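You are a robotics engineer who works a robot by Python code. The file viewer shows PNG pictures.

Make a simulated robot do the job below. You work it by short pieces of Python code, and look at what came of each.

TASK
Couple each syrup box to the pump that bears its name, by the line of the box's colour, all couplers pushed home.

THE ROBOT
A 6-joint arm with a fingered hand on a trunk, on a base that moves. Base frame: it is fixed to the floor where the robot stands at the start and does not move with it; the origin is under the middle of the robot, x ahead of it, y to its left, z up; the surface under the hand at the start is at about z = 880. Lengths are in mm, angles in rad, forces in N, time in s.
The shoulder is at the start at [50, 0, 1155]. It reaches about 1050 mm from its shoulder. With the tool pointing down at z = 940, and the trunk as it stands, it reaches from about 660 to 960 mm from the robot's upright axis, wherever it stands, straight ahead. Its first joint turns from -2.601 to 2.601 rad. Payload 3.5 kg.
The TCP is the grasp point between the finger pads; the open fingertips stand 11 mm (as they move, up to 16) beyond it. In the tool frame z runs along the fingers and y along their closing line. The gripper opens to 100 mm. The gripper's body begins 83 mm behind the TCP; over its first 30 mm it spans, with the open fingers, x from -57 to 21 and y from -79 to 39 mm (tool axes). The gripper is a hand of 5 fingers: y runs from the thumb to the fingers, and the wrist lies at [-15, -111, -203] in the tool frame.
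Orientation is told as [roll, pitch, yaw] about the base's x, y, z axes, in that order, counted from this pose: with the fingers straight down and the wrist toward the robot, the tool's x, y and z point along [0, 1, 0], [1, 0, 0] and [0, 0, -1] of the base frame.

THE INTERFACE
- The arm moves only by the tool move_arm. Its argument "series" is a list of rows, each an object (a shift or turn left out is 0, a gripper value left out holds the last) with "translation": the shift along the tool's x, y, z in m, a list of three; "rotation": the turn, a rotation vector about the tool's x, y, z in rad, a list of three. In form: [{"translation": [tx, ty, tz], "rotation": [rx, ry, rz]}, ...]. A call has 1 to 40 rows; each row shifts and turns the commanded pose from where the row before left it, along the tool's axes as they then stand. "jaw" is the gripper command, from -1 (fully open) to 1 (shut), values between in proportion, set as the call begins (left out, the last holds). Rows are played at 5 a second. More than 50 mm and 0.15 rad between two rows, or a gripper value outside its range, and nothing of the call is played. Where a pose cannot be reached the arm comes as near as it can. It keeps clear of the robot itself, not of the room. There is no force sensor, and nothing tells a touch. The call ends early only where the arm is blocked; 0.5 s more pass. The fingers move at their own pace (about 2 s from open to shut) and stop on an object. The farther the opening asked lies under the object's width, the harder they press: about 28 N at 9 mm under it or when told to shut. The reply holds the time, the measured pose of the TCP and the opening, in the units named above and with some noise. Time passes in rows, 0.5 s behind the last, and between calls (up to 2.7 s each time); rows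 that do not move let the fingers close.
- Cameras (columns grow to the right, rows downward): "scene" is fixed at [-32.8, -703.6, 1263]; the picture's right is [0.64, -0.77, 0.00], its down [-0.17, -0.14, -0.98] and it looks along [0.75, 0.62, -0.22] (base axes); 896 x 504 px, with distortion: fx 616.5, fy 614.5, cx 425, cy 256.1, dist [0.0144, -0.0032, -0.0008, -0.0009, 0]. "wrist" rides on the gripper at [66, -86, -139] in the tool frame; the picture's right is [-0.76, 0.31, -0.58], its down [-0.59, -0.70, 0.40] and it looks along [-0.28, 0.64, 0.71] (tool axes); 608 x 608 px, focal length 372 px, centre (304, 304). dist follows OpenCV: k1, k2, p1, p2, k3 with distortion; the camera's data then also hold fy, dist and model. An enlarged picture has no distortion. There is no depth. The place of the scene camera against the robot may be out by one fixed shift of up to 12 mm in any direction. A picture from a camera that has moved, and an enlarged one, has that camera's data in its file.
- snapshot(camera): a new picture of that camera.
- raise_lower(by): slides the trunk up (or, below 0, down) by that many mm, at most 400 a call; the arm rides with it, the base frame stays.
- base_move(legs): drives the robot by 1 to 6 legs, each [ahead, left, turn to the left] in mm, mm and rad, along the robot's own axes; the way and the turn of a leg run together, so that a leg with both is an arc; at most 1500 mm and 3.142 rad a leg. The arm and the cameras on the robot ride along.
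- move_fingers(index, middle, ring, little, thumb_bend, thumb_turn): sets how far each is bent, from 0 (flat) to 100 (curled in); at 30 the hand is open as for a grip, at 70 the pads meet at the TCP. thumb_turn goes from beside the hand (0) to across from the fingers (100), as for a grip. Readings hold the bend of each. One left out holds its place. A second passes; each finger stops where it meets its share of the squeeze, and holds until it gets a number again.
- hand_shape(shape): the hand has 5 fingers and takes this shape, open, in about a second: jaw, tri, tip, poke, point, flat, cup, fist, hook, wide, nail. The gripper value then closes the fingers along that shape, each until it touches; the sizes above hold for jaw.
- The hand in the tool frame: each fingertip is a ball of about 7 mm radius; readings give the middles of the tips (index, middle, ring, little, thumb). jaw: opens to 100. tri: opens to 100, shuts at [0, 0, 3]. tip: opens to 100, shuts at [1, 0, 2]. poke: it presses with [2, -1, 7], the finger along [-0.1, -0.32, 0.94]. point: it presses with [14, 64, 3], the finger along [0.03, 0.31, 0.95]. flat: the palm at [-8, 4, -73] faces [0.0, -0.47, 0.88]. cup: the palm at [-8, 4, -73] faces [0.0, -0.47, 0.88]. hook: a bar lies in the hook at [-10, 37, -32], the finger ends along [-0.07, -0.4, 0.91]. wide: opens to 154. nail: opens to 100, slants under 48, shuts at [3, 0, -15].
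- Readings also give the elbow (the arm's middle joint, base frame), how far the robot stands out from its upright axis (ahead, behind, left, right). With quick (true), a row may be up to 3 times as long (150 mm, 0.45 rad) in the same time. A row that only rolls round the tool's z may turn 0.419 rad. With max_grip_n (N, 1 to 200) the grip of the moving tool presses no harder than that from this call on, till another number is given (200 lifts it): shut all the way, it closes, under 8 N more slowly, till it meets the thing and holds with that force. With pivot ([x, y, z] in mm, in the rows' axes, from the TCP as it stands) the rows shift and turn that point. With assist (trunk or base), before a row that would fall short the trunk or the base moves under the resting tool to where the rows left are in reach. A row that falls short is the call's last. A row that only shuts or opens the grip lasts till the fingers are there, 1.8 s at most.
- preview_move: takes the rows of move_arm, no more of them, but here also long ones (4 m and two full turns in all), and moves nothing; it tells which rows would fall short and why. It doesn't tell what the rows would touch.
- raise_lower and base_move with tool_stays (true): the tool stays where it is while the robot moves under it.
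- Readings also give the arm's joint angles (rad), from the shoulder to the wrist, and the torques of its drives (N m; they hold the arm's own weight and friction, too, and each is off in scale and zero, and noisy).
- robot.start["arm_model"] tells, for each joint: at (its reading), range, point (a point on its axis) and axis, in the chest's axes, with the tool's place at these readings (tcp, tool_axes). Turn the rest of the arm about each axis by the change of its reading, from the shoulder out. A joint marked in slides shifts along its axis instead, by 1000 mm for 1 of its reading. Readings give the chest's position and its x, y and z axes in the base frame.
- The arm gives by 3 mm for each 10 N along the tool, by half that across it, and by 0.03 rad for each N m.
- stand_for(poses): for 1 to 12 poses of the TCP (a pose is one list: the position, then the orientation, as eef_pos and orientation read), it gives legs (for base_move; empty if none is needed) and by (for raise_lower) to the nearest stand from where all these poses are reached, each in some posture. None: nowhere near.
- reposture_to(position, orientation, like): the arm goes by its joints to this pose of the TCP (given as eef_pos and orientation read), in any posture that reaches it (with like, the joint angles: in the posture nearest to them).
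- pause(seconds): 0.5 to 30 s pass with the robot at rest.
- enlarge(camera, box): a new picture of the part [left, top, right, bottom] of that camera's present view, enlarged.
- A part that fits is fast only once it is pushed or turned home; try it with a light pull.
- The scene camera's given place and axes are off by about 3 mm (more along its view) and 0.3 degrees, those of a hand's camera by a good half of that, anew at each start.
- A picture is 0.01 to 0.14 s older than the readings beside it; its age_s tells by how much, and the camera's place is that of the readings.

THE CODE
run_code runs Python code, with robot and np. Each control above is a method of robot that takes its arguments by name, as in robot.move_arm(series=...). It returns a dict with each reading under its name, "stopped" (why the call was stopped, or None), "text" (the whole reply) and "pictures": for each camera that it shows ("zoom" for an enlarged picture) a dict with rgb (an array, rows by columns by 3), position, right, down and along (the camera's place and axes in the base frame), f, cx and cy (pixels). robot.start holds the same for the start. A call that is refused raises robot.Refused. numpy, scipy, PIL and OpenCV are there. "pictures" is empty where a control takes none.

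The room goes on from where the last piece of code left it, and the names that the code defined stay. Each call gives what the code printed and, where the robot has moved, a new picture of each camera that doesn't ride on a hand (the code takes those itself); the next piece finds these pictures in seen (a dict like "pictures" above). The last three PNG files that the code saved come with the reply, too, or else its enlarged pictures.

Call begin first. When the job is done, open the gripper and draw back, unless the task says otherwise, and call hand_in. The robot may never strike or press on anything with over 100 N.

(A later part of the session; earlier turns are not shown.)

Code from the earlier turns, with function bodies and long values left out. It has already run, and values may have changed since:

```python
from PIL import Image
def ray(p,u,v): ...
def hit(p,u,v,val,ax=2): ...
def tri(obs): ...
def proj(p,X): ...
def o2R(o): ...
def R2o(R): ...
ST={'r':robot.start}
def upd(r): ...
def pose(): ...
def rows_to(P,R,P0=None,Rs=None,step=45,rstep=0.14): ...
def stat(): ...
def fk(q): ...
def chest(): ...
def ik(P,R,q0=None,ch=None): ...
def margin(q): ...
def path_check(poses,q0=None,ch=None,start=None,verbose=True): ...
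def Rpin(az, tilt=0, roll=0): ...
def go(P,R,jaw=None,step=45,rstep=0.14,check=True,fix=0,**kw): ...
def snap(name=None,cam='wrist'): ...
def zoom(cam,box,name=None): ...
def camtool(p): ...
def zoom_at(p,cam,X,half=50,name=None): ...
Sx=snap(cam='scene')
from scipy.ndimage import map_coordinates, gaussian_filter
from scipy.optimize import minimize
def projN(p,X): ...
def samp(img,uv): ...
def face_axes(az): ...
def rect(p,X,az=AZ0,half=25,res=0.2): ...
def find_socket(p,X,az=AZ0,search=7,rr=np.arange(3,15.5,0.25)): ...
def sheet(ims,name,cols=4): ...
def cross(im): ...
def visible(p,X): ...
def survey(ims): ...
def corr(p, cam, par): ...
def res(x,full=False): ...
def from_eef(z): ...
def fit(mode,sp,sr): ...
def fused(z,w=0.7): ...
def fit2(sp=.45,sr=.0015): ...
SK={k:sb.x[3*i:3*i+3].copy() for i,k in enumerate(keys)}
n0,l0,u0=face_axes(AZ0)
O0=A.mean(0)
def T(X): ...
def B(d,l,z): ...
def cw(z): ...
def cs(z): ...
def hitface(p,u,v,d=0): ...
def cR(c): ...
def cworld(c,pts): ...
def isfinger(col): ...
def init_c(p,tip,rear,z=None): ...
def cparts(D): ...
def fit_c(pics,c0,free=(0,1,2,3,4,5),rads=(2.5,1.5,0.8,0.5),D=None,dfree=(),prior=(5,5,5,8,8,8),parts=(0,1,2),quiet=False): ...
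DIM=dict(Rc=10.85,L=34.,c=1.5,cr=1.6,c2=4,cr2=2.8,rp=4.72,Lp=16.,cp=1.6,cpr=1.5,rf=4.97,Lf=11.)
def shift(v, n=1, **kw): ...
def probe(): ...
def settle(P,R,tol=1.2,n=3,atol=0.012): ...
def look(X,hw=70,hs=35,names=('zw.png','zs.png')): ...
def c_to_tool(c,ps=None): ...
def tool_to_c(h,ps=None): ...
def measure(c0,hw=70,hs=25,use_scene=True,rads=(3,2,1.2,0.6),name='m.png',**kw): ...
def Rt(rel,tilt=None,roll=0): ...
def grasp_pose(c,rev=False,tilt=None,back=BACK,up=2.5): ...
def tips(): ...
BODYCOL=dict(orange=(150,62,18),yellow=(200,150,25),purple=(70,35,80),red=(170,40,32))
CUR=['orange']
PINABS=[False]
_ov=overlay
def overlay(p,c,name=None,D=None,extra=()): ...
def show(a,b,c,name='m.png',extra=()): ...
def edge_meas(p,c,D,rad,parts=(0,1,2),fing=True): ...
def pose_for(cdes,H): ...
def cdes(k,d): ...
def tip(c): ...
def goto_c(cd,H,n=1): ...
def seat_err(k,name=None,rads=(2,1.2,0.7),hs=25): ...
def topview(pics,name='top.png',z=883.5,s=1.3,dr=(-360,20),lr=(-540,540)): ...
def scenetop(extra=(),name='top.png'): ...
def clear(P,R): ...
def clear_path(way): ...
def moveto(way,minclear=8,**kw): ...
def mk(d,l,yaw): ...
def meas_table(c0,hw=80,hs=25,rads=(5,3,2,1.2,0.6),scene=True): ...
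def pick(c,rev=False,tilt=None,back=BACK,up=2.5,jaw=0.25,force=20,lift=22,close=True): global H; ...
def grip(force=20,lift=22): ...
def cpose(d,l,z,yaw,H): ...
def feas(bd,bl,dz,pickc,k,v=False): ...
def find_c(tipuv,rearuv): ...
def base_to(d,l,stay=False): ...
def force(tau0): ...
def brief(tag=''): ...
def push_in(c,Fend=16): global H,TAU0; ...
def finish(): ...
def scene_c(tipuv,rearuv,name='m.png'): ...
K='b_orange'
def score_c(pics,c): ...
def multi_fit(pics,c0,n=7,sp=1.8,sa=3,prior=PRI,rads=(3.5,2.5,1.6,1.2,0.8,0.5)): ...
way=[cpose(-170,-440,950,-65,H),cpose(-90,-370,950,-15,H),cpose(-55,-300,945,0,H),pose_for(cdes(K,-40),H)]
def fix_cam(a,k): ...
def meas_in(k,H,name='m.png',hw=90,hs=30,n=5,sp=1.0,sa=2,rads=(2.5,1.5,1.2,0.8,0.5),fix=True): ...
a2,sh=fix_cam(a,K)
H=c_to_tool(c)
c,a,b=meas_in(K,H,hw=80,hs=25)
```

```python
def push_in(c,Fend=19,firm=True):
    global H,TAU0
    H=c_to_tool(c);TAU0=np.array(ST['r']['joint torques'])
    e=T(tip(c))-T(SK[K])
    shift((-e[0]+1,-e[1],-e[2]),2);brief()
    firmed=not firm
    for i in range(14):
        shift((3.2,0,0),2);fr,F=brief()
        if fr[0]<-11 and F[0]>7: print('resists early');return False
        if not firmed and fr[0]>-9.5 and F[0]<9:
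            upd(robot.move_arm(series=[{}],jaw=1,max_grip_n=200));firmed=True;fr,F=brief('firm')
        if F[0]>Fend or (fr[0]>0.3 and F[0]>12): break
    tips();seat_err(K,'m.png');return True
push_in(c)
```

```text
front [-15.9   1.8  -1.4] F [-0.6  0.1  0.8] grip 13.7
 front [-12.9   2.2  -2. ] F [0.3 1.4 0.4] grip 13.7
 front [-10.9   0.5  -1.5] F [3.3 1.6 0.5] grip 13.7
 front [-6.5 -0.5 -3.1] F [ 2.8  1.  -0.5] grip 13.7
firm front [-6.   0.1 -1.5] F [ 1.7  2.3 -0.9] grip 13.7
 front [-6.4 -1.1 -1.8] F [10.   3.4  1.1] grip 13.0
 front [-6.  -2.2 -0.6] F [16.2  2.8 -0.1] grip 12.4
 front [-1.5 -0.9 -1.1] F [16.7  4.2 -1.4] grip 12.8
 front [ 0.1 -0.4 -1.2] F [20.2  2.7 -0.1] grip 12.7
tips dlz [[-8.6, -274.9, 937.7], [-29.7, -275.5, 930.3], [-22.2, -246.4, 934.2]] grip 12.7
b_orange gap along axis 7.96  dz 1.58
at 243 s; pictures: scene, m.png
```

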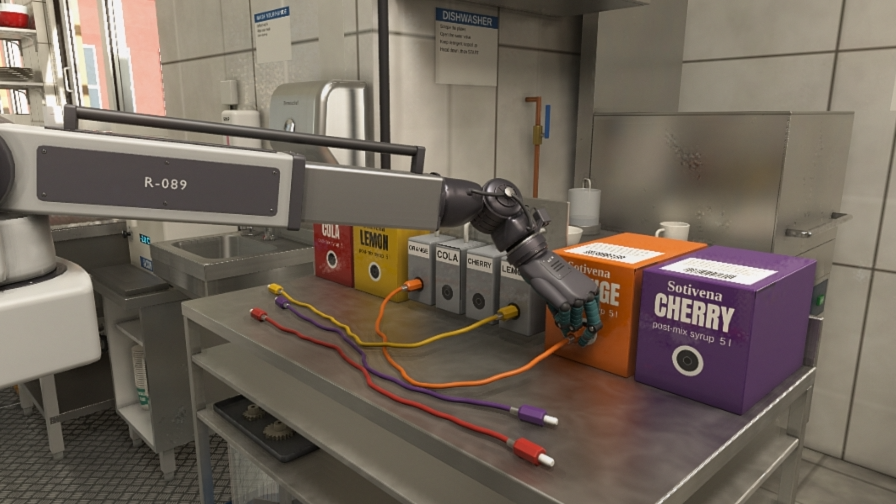

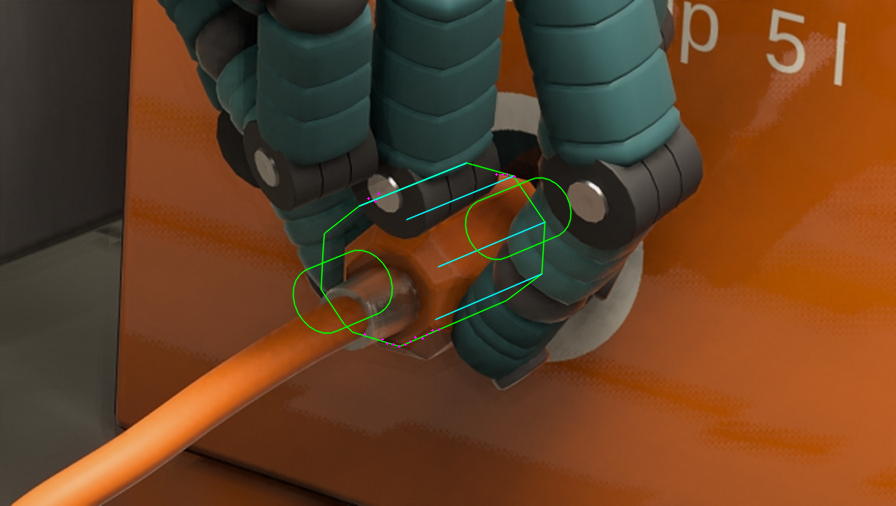

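```python
def seat_scan(k,b):
    out=[]
    for g in np.arange(-2,9,0.5):
        out.append((max(score_c([b],np.r_[SK[k]-g*n0+dz*u0,0,0,0]) for dz in(-.6,-.3,0,.3,.6)),g))
    return out
a,b=look(SK[K]-15*n0,70,18,names=(None,None))
print([(round(s),float(g)) for s,g in seat_scan(K,b)])
a.pop('_e',None);b.pop('_e',None);show(a,b,cdes(K,0))
```

```text
[(13, -2.0), (12, -1.5), (10, -1.0), (8, -0.5), (5, 0.0), (5, 0.5), (4, 1.0), (5, 1.5), (8, 2.0), (9, 2.5), (11, 3.0), (10, 3.5), (14, 4.0), (13, 4.5), (11, 5.0), (10, 5.5), (12, 6.0), (10, 6.5), (8, 7.0), (8, 7.5), (7, 8.0), (5, 8.5)]
at 243 s; pictures: m.png
```

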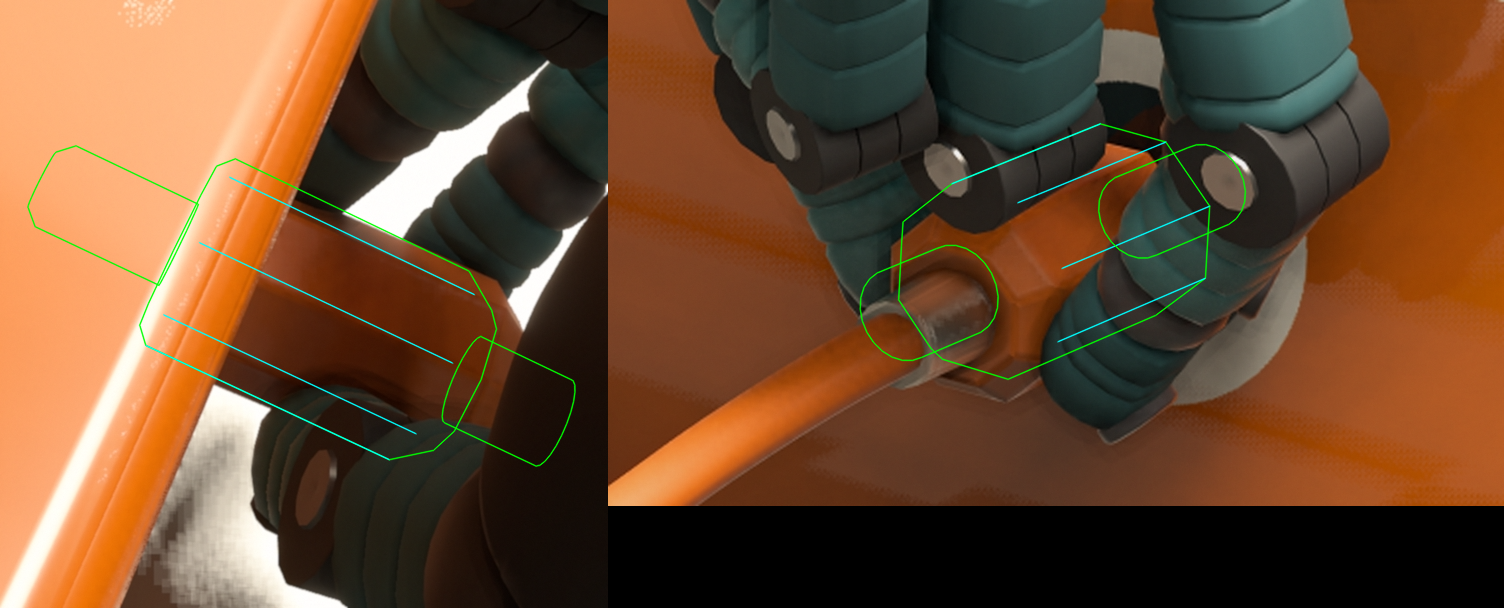

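```python
shift((-5,-0.5,0.5),2);brief();shift((-4,-0.5,0.5),2);brief()
upd(robot.move_arm(series=[{}],jaw=0.33));tips()
P=SK[K]+(-3.5-21.5)*n0+3.8*u0;R=Rt(0,12)
go(P,R,step=5,rstep=0.04);settle(P,R,tol=0.9,n=4);tips()
a,b=look(SK[K]-15*n0,70,18,names=(None,None))
c=multi_fit([a,b],cdes(K,-3.5),n=5,sp=1,sa=1.5,rads=(2,1.25,.8,.5));show(a,b,c);print(T(c[:3])-T(SK[K]))
```

```text
front [-1.9 -0.7 -1.1] F [10.2  3.1 -1.7] grip 12.7
 front [-2.6  0.1 -0.1] F [2.5 1.5 0.6] grip 12.7
tips dlz [[-12.7, -285.5, 936.1], [-29.1, -286.2, 930.4], [-21.9, -238.1, 934.7]] grip 35.1
at [ -24.325 -260.62   938.6  ] err [ 0.705 -0.391  0.205] ang 0.003
tips dlz [[-15.0, -283.1, 937.0], [-31.9, -283.9, 932.8], [-24.2, -235.7, 936.3]] grip 35.1
scores [52, 51, 49, 48, 35]
fit n [30, 40] med res 0.08 dlz [  -4.636 -260.926  934.472] ypr [ 0.154  1.557 -0.046]
[-4.606 -0.698 -0.123]
at 250 s; pictures: scene, m.png
```

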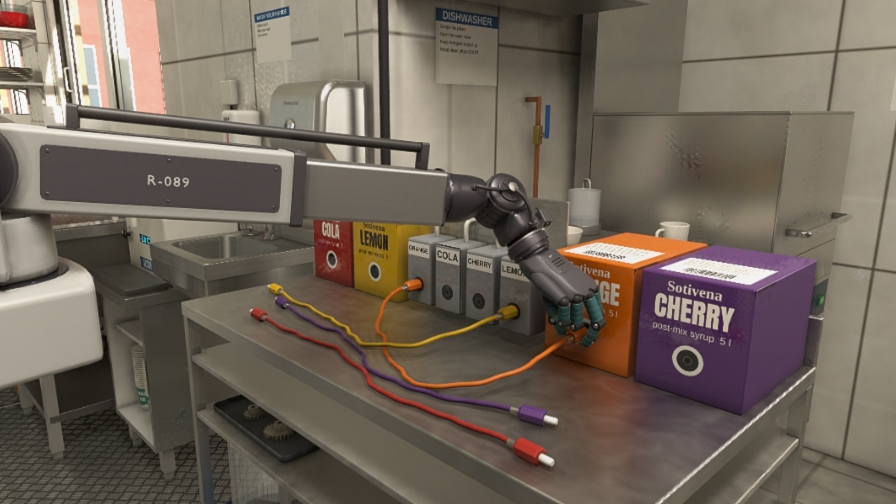

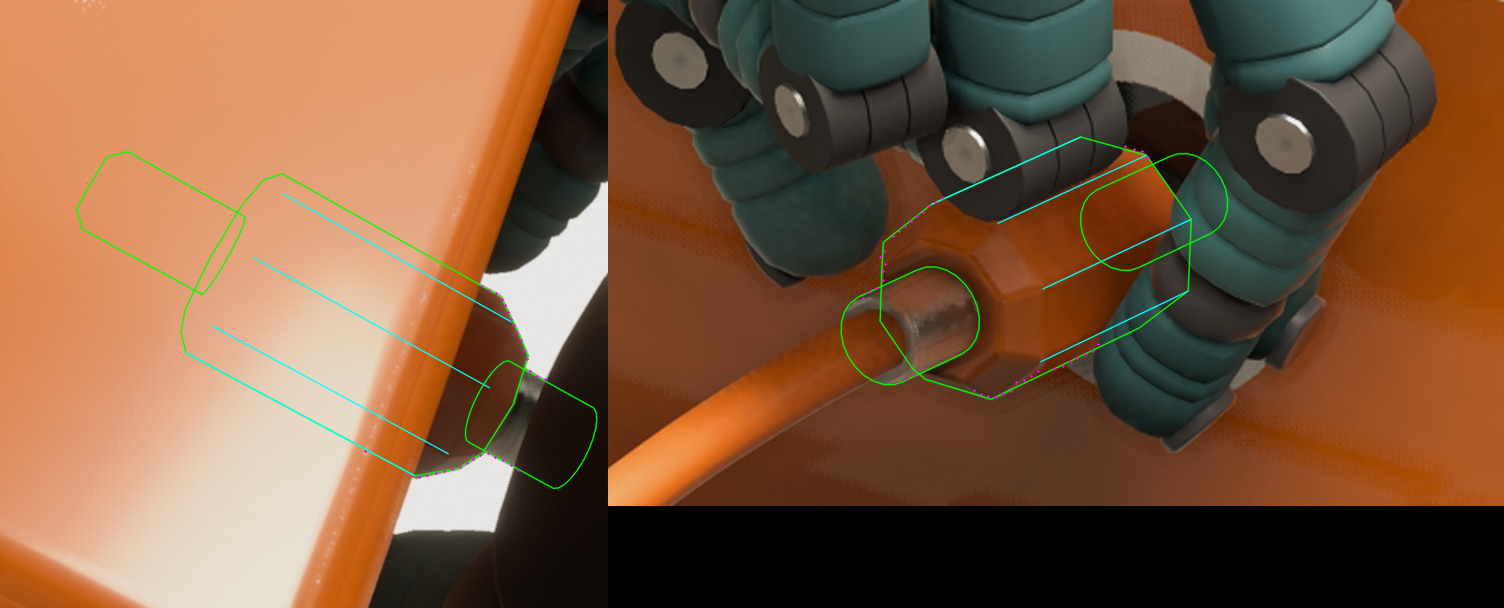

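```python
shift((-2.2,0,0));TAU0=np.array(ST['r']['joint torques']);H=c_to_tool(c)
upd(robot.move_arm(series=[{}],jaw=1,max_grip_n=200));upd(robot.pause(seconds=1));brief();tips()
for i in range(7):
    shift((2.8,0,0),2);fr,F=brief();tips()
    if F[0]>21 or fr[0]>1.0: break
a,b=look(SK[K]-15*n0,70,18,names=(None,None));show(a,b,cdes(K,0))
```

```text
front [-5.8  0.1  0.9] F [-2.2 -0.7  0.8] grip 13.6
tips dlz [[-19.5, -273.9, 935.7], [-37.0, -273.4, 930.8], [-27.2, -244.9, 935.9]] grip 13.6
 front [-5.7 -3.3  1. ] F [6.8 4.3 3. ] grip 13.0
tips dlz [[-19.0, -275.1, 937.1], [-33.8, -277.0, 933.3], [-27.3, -246.3, 935.9]] grip 13.0
 front [-4.3 -2.7  0.3] F [15.6  5.   1.5] grip 13.0
tips dlz [[-17.7, -274.5, 936.5], [-32.5, -276.2, 932.7], [-27.1, -245.4, 935.6]] grip 13.0
 front [-0.3 -1.2  1.8] F [10.4  4.1  1.2] grip 13.4
tips dlz [[-14.3, -273.4, 938.0], [-29.7, -274.1, 933.7], [-22.6, -245.0, 936.8]] grip 13.4
 front [ 1.3 -0.8  2.3] F [13.4  2.2  0.9] grip 13.4
tips dlz [[-14.6, -274.3, 938.0], [-28.1, -273.7, 934.2], [-21.1, -244.6, 937.3]] grip 13.4
at 256 s; pictures: scene, m.png
```

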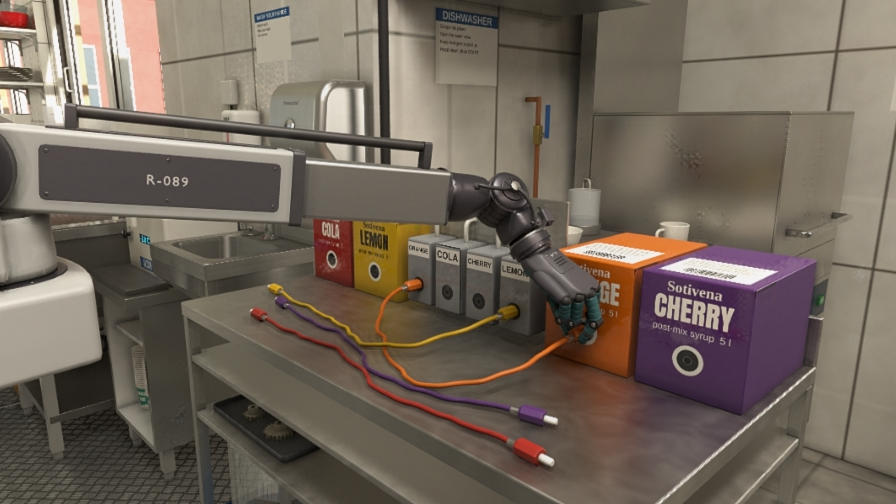

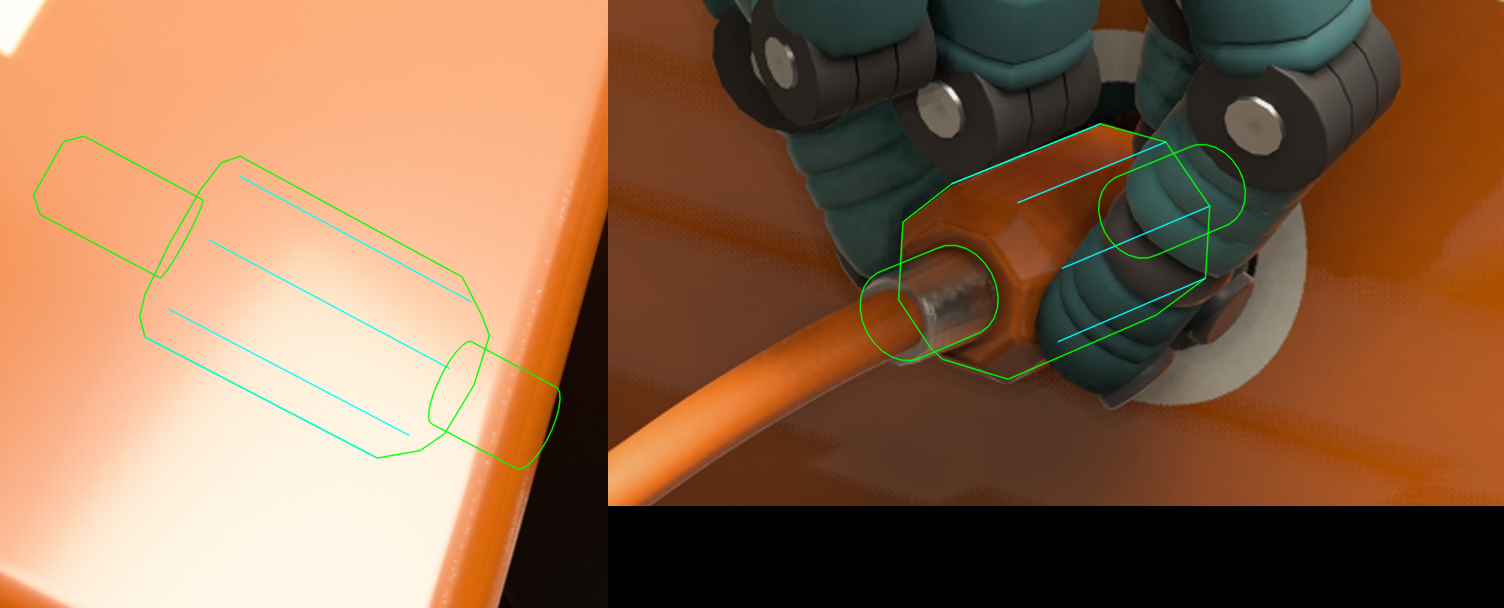

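```python
finish()
moveto([(B(-130,-230,1040),Rt(0,10))]);scenetop()
```

```text
pull front [ 1.1 -0.5  2.4] F [ 5.3  1.8 -1.4] grip 13.8
pull front [ 0.4 -1.   1.9] F [-1.2  3.1 -1.1] grip 13.8
pull front [-0.8  0.2  1.7] F [-6.3  1.9 -0.9] grip 13.8
b_orange gap along axis 0.58  dz 0.40
press front [ 2.2 -2.7  0.6] F [8.2 1.4 1.5] grip 13.8
b_orange gap along axis 0.48  dz 0.22
ease front [ 0.5 -0.5  1. ] F [5.8 3.  0.6] grip 13.8
b_orange gap along axis -0.40  dz -0.24
at 265 s; pictures: scene, m.png, top.png
```

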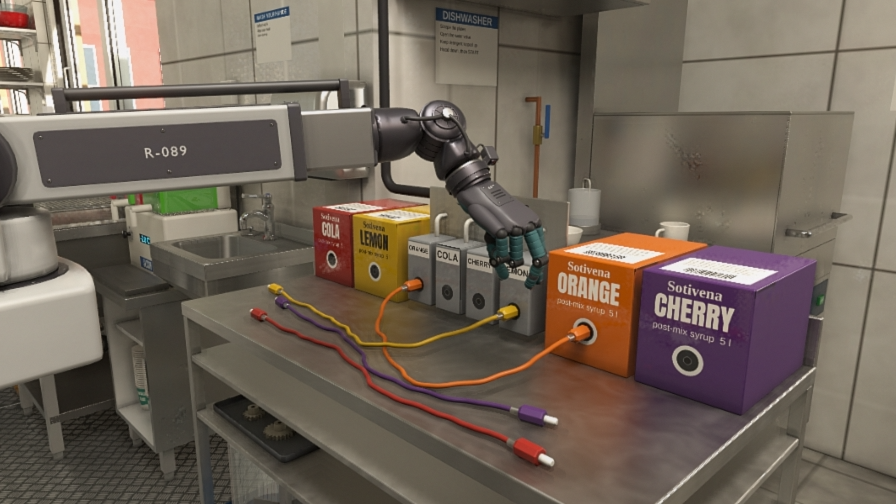

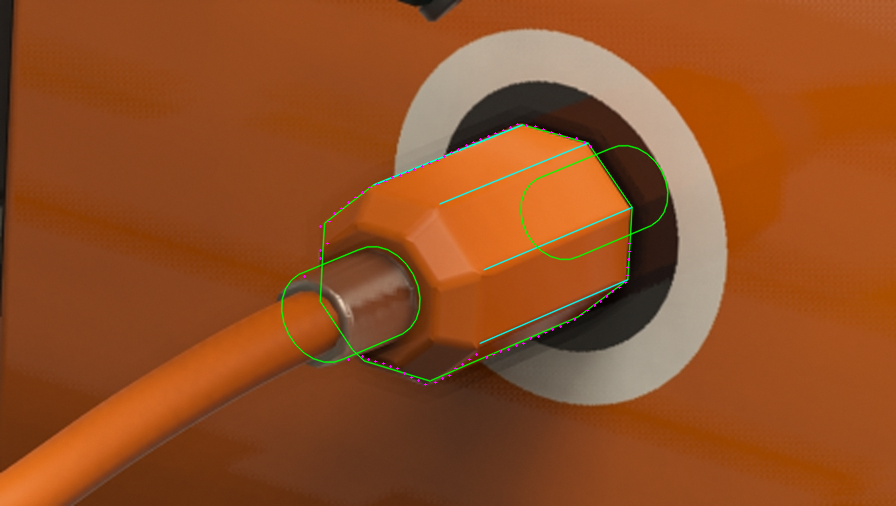

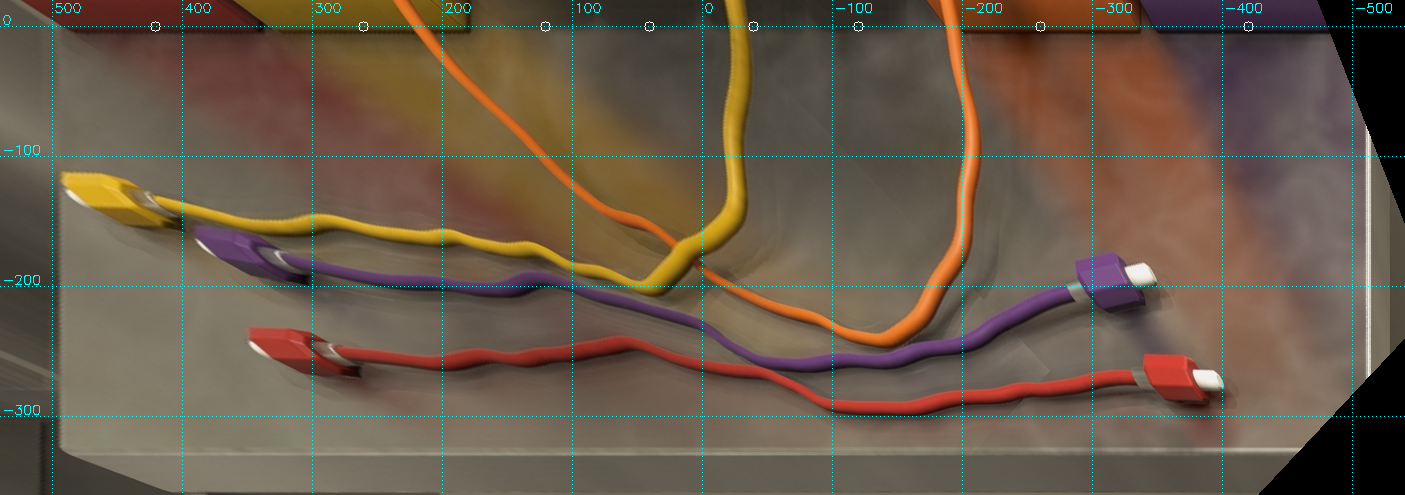

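```python
CUR[0]='purple';PINABS[0]=False;BACK=21.
def meas_table(c0,hw=80,hs=25,n=5):
    a,b=look(cworld(c0,np.array([[-12.,0,0]]))[0],hw,hs,names=(None,None))
    c=multi_fit([a,b],c0,n=n,sp=1.5,sa=3,prior=(6,6,1.5,10,4,0.7),rads=(4.5,3,2,1.2,0.8,0.5));show(a,b,c);return c,a,b
c0=scene_c((555,422),(511,409))
P,R=grasp_pose(c0,back=21);print(clear(P,R))
way=[(B(-200,-300,1000),Rt(-40)),(P+[0,0,50]-12*n0,R)]
path_check(way+[(P,R)]);moveto(way);upd(robot.pause(seconds=0.5))
cPR,a,b=meas_table(c0);print(b['rgb'][250,450],a['rgb'][300,300])
```

```text
init [-204.749 -335.26   889.7  ] -78.10478815884518
fit n [150] med res 0.06 dlz [-203.876 -337.445  889.7  ] ypr [-76.566   0.      0.   ]
(61.2, 2)
[ 608.813 -329.954 1000.   ] q [ 0.61   1.548  0.     0.112 -0.666 -1.544  1.859] margin 0.40 minq5 1.32
[ 586.12  -344.289  942.2  ] q [ 0.66   1.463  0.     0.182 -0.565 -1.822  2.387] margin 0.19 minq5 1.62
[ 598.029 -345.767  892.2  ] q [ 0.651  1.391  0.     0.2   -0.553 -1.766  2.434] margin 0.24 minq5 1.77
scores [202, 199, 144, 143, 140]
fit n [91, 146] med res 0.05 dlz [-203.115 -336.891  889.237] ypr [-76.407  -0.189  -0.036]
[122  79 132] [107  83 111]
at 268 s; pictures: scene, m.png
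```

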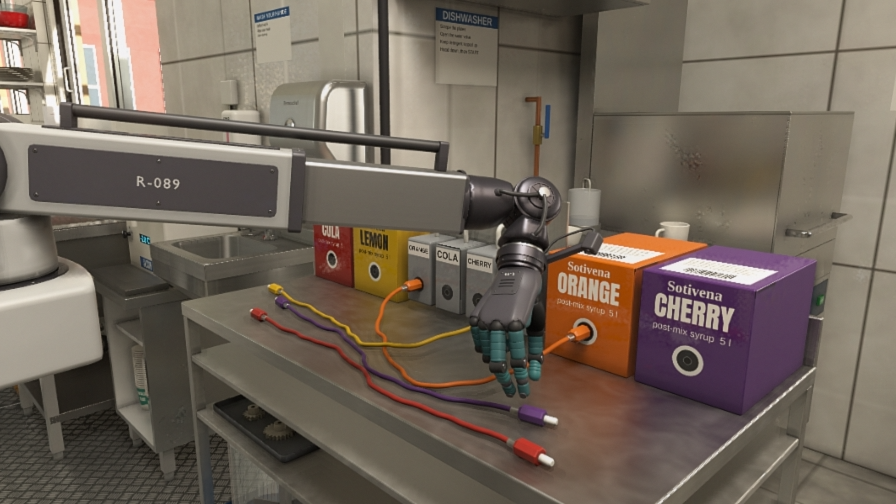

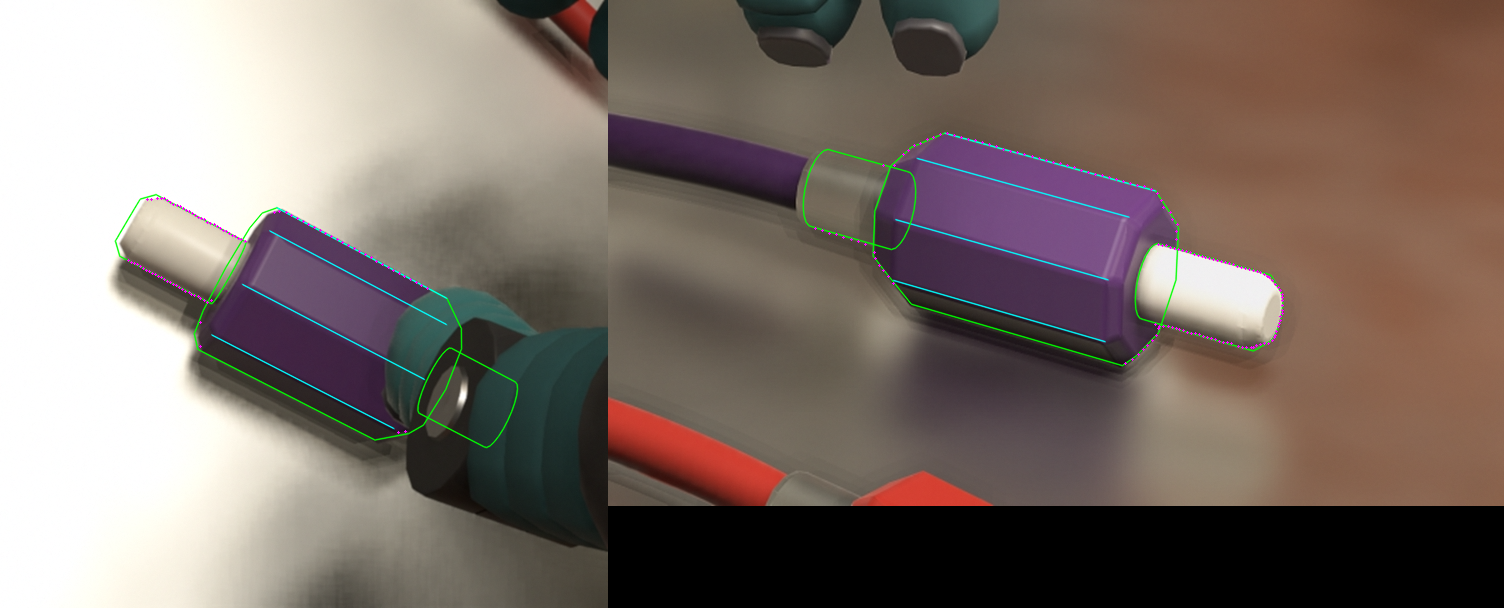

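```python
BODYCOL['purple']=(95,55,108)
pick(cPR,back=21.5,jaw=0.3,force=200,lift=25)
def meas_hand(H,name='m.png'):
    c0=tool_to_c(H);a,b=look(cworld(c0,np.array([[-8.,0,0]]))[0],75,25,names=(None,None))
    c=multi_fit([a,b],c0,n=6,sp=1.5,sa=2.5);show(a,b,c,name);h=c_to_tool(c);print('inhand',h[0],'ypr',c[3:]-c0[3:],'grip',ST['r']['grip_width']);return h
H[0][1]-=1.5
H=meas_hand(H)
K='b_cherry'
way=[cpose(-200,-455,935,-72,H),cpose(-120,-465,945,-25,H),cpose(-60,-430,942,0,H),pose_for(cdes(K,-40),H)]
print(clear_path(way));path_check(way+[pose_for(cdes(K,3),H)]);print(clear(*pose_for(cdes(K,2),H)))
```

```text
clear at grasp (60.8, 2)
at [-209.1   -314.476  918.4  ] err [-0.932  1.516  0.2  ] ang 0.006
tips dlz [[-231.5, -332.5, 892.7], [-234.0, -315.3, 889.1], [-183.3, -311.7, 890.9]] grip 32.6
dtau -5.2 err [-0.835 -0.89   1.7  ]
tips dlz [[-213.9, -330.2, 892.4], [-219.8, -313.9, 889.9], [-189.7, -312.4, 890.2]] grip 5.7
tips dlz [[-217.0, -328.6, 915.1], [-220.4, -310.3, 911.5], [-188.7, -314.6, 914.8]] grip 10.8
scores [183, 180, 180, 179, 109, 91]
fit n [114, 113] med res 0.07 dlz [-200.618 -338.428  913.097] ypr [-79.308   1.202  -0.286]
inhand [22.526 -1.245  7.073] ypr [-3.117  1.249  0.037] grip 10.8
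(30.4, 0)
[ 582.85  -461.424  938.479] q [ 0.788  1.468  0.     0.244 -0.624 -1.691  2.156] margin 0.26 minq5 1.69
[ 646.852 -493.336  948.479] q [ 0.791  1.479  0.     0.219 -0.619 -1.203  1.485] margin 0.41 minq5 1.20
[ 708.361 -475.837  945.479] q [ 0.769  1.474  0.     0.218 -0.474 -0.981  1.09 ] margin 0.57 minq5 0.98
[ 729.345 -468.691  938.011] q [ 0.741  1.465  0.     0.229 -0.491 -0.986  1.125] margin 0.51 minq5 0.99
[ 772.018 -473.985  938.011] q [ 0.708  1.47   0.     0.264 -0.505 -1.006  1.157] margin 0.34 minq5 1.01
(3.7, 7)
at 276 s; pictures: scene, m.png
```

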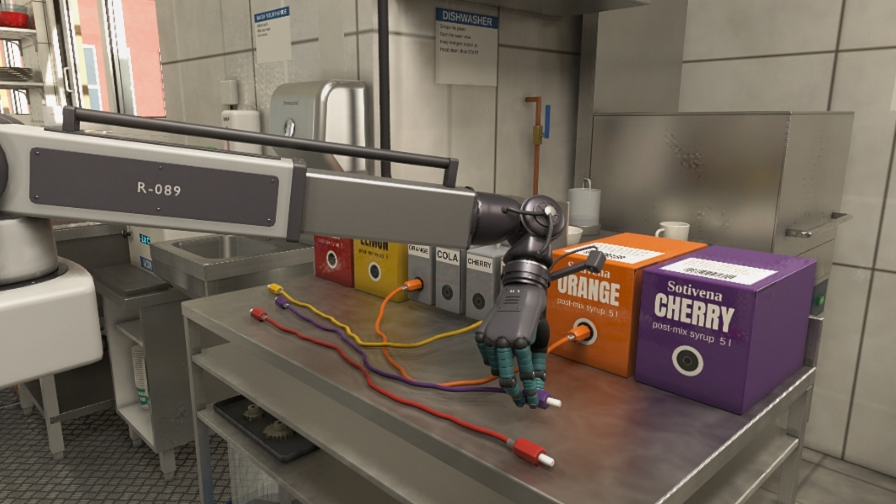

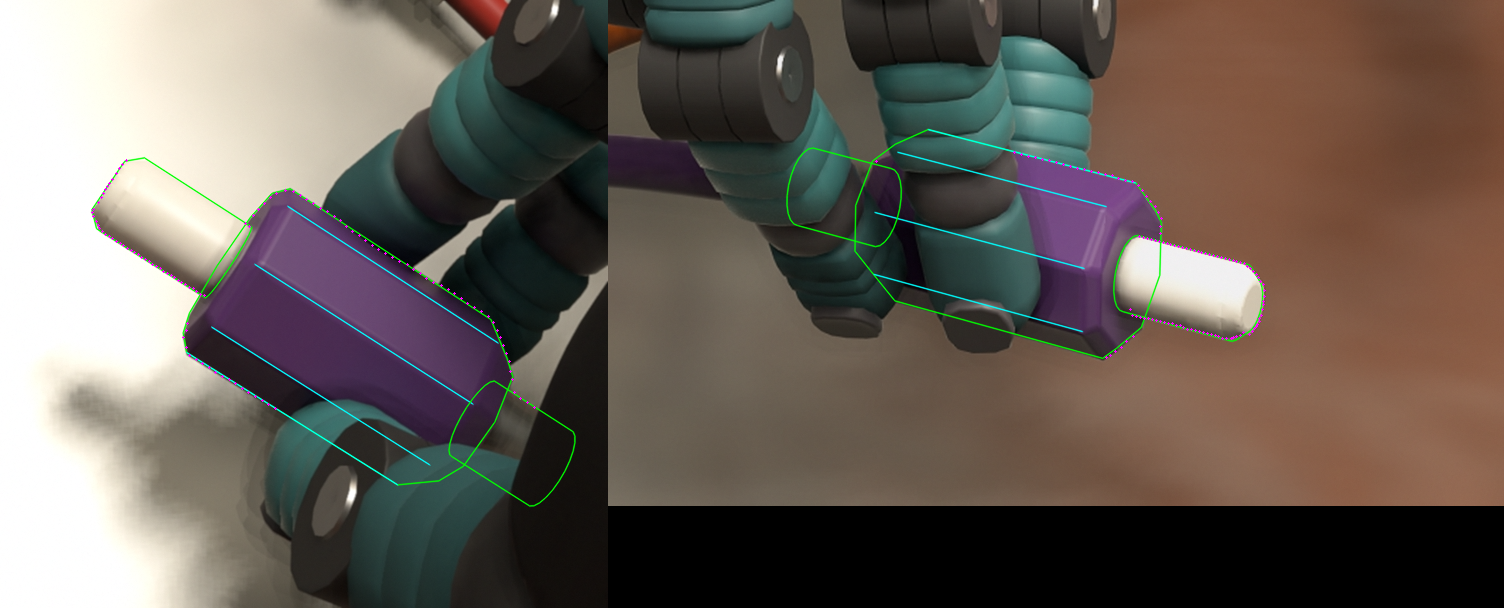

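```python
moveto(way,step=22,rstep=0.1);tips()
c,a,b=meas_in(K,H,hw=100,hs=35,sp=1.3);H=c_to_tool(c)
```

```text
tips dlz [[-55.4, -432.5, 935.2], [-70.9, -435.2, 933.4], [-65.4, -404.6, 935.4]] grip 11.1
cam fix [-0.4  -0.33  0.12] score -0.088
scores [98, 86, 68, 66, 64]
fit n [96, 24] med res 0.06 dlz [ -43.351 -419.317  933.515] ypr [1.513 1.012 0.198]
tip rel socket dlz [-27.304   1.43   -0.735] pred [-24.79    0.628  -0.208] grip 11.1 inhand [19.973 -1.864  7.35 ]
at 284 s; pictures: scene, m.png
```

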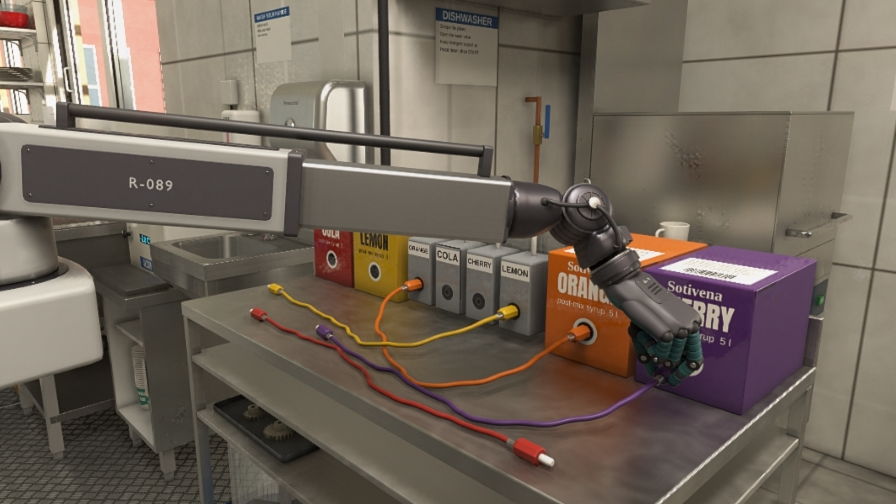

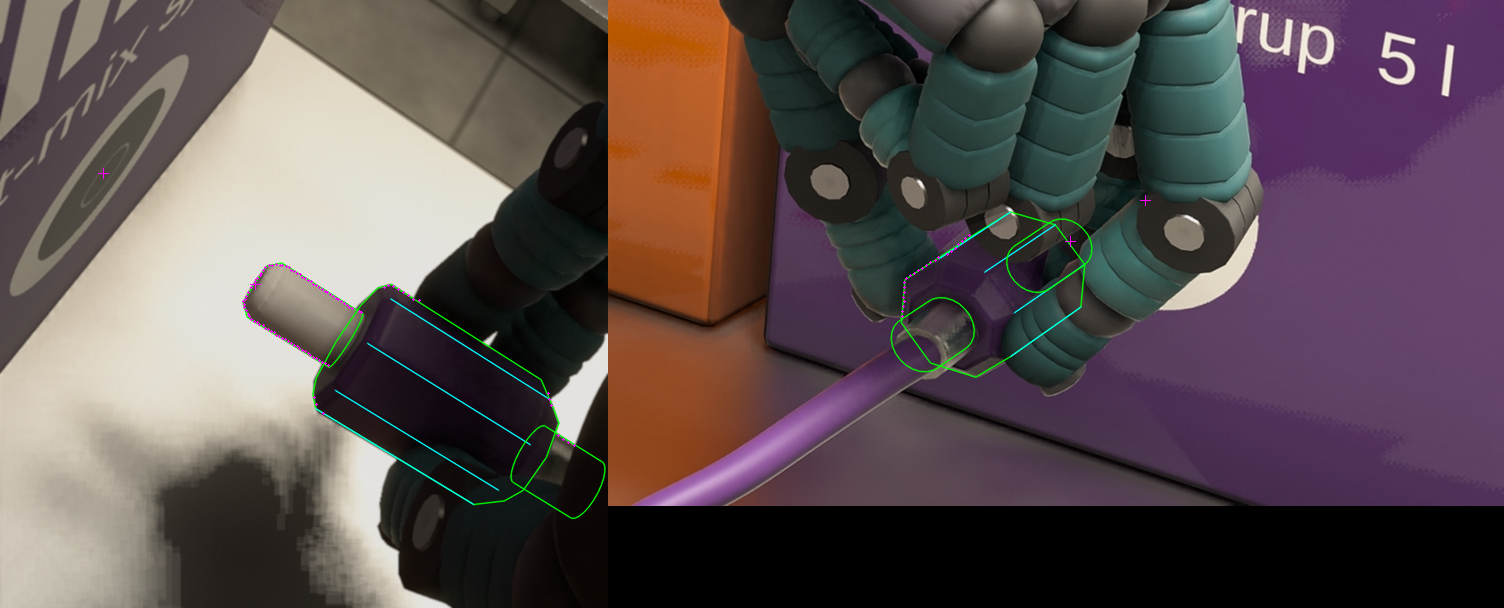

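```python
print(a['rgb'][400,420],a['rgb'][340,420],a['rgb'][420,360],a['rgb'][470,430],b['rgb'][350,380],b['rgb'][290,340])
def isfinger(col):
    r,g,b=col[...,0],col[...,1],col[...,2]
    return ((g>r*1.12+2)&(b>r*1.05))|((col.max(-1)<32)&~(r>g*1.2+1))
c=multi_fit([a,b],c,n=6,sp=.8,sa=1.5,rads=(1.25,1.2,.8,.5));show(a,b,c,extra=[SK[K],tip(c)]);print(T(tip(c))-T(SK[K]),c_to_tool(c)[0])
```

```text
[22 12 21] [40 28 40] [37 23 25] [24 31 30] [50 30 54] [45 28 50]
scores [119, 118, 116, 116, 115, 82]
fit n [122, 23] med res 0.08 dlz [ -43.363 -419.235  933.667] ypr [1.757 1.316 0.218]
[-27.321   1.58   -0.497] [19.99  -1.947  7.199]
at 284 s; pictures: m.png
```

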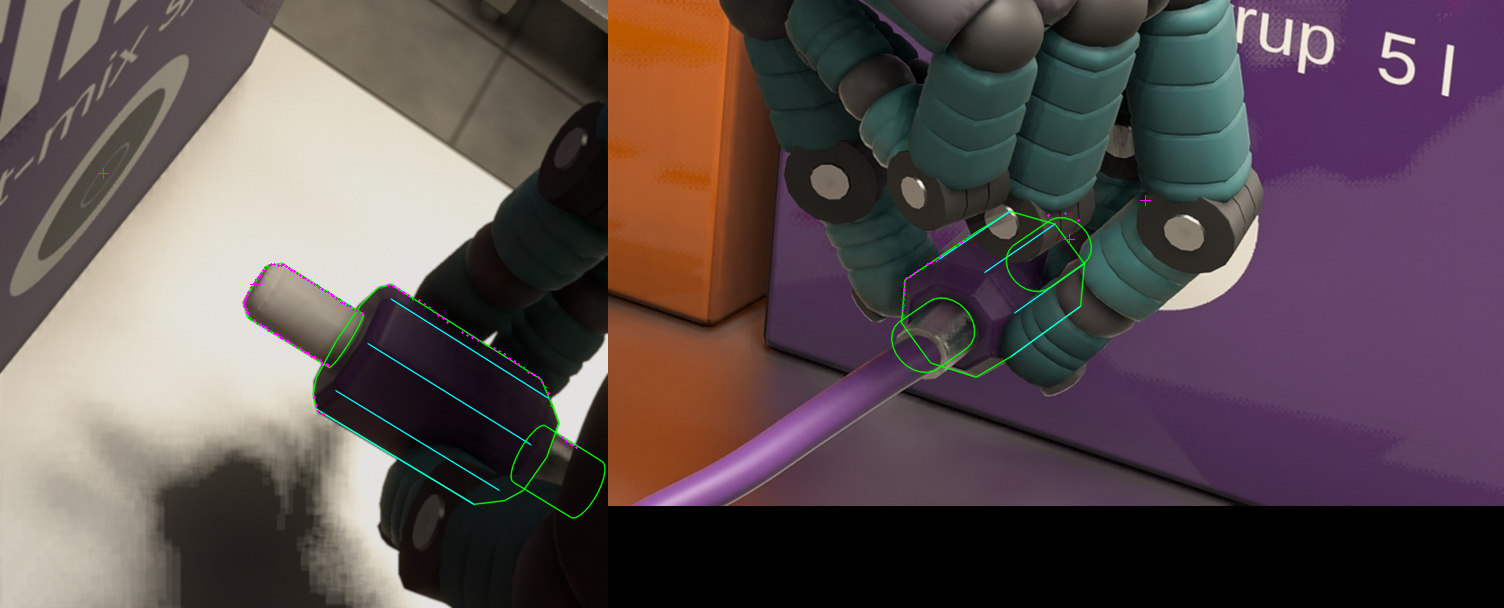

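```python
H=c_to_tool(c);goto_c(cdes(K,-21),H)
c,a,b=meas_in(K,H,hw=80,hs=22,sp=1.0,n=6)
```

```text
scores [88, 87, 80, 74, 71, 33]
fit n [90, 28] med res 0.07 dlz [ -23.234 -421.738  936.396] ypr [-1.696  0.352 -0.247]
tip rel socket dlz [-7.187 -1.886  1.962] pred [-5.592 -2.038  1.616] grip 10.8 inhand [18.445 -2.561  6.884]
at 288 s; pictures: scene, m.png
```

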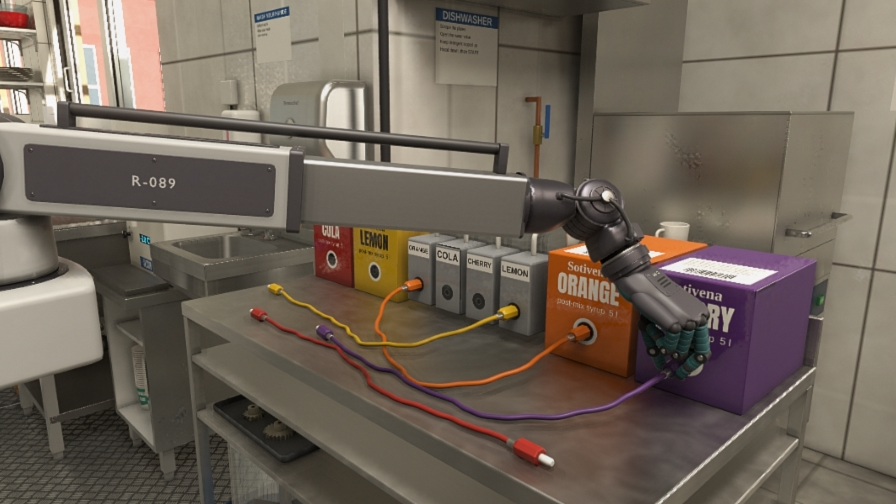

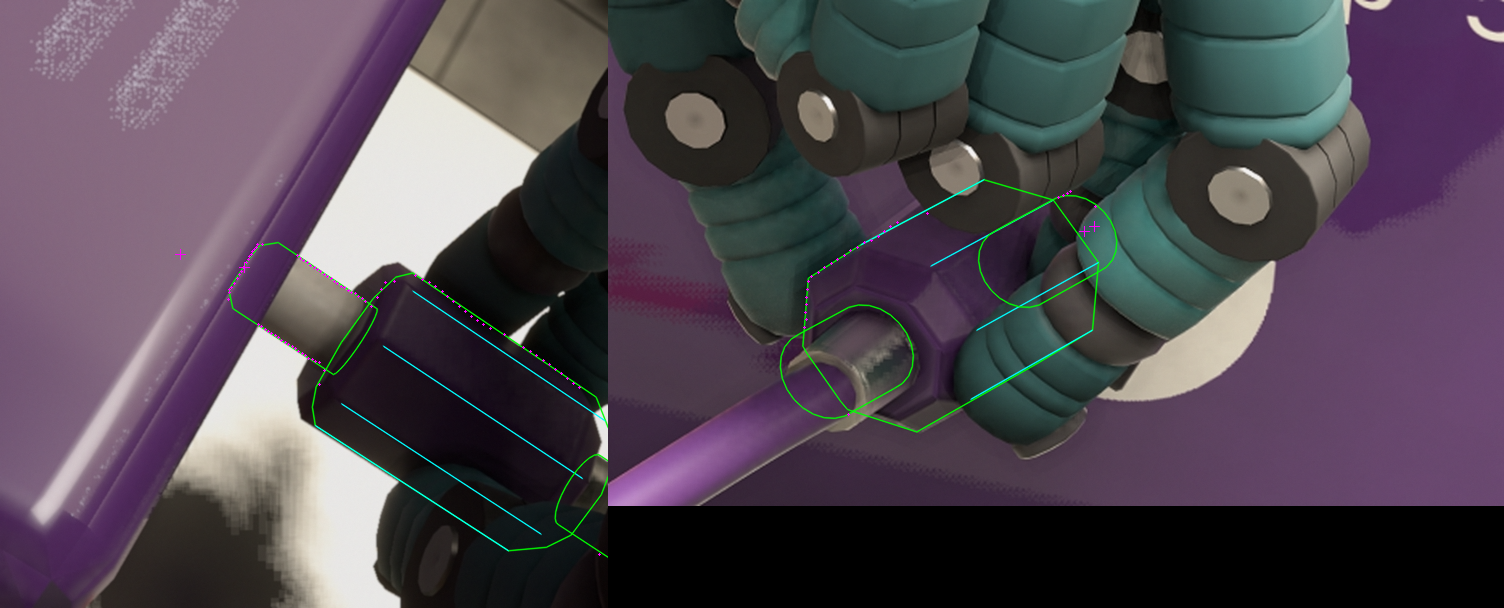

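```python
_edge=edge_meas
OCC=[([-0.8,184,0],[250,496,1051]),([-0.8,-496,0],[250,-184,1051]),([-0.8,-153,0],[76,153,1024])]
def hidden(cam,X):
    o=T(cam);d=T(X)-o
    for lo,hi in OCC:
        t1=(np.array(lo)-o)/d;t2=(np.array(hi)-o)/d
        if np.minimum(t1,t2).max()<min(np.maximum(t1,t2).min(),1.0): return True
    return False
def edge_meas(p,c,D,rad,parts=(0,1,2),fing=True):
    m=_edge(p,c,D,rad,parts,fing);W=[cworld(c,pt) for pt in cparts(D)]
    m=[e for e in m if not hidden(p['position'],W[e[0]][e[1]]*(1-e[3])+W[e[0]][e[2]]*e[3]+(rad*0.7)*n0*(p['position'][0]>300))]
    p['_e']=np.array([o[5] for o in m]);return m
DIM['Lf']=12.
c=multi_fit([a,b],tool_to_c(H),n=6,sp=.7,sa=1.5,prior=(4,4,4,5,5,2),rads=(1.5,1.2,.8,.5));show(a,b,c,extra=[SK[K],tip(c)]);print(T(tip(c))-T(SK[K]),c_to_tool(c)[0])
```

```text
scores [62, 61, 61, 60, 59, 37]
fit n [62, 24] med res 0.07 dlz [ -20.996 -421.782  936.449] ypr [-1.88   0.409 -0.497]
[-4.951 -1.982  2.031] [20.669 -2.458  7.126]
at 288 s; pictures: m.png
```

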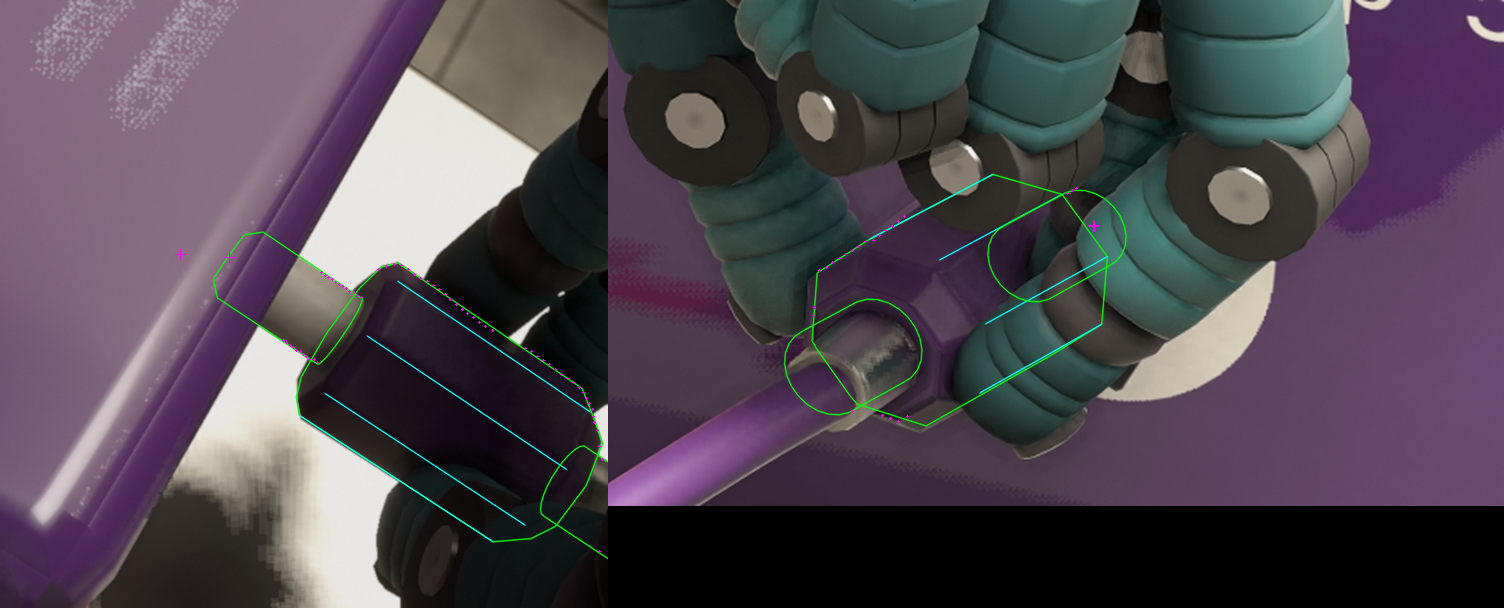

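```python
b2=cs(zoom_at(cs(Sx),'scene',cworld(c,np.array([[-30.,0,0]]))[0],half=14))
g=(255*np.clip(b2['rgb']/130.,0,1)**0.8).astype(np.uint8)
q=dict(b2);q['rgb']=g
S=np.concatenate([g,_ov(q,c)],0);Image.fromarray(S).save('m.png')
```

```text
at 291 s; pictures: m.png
```

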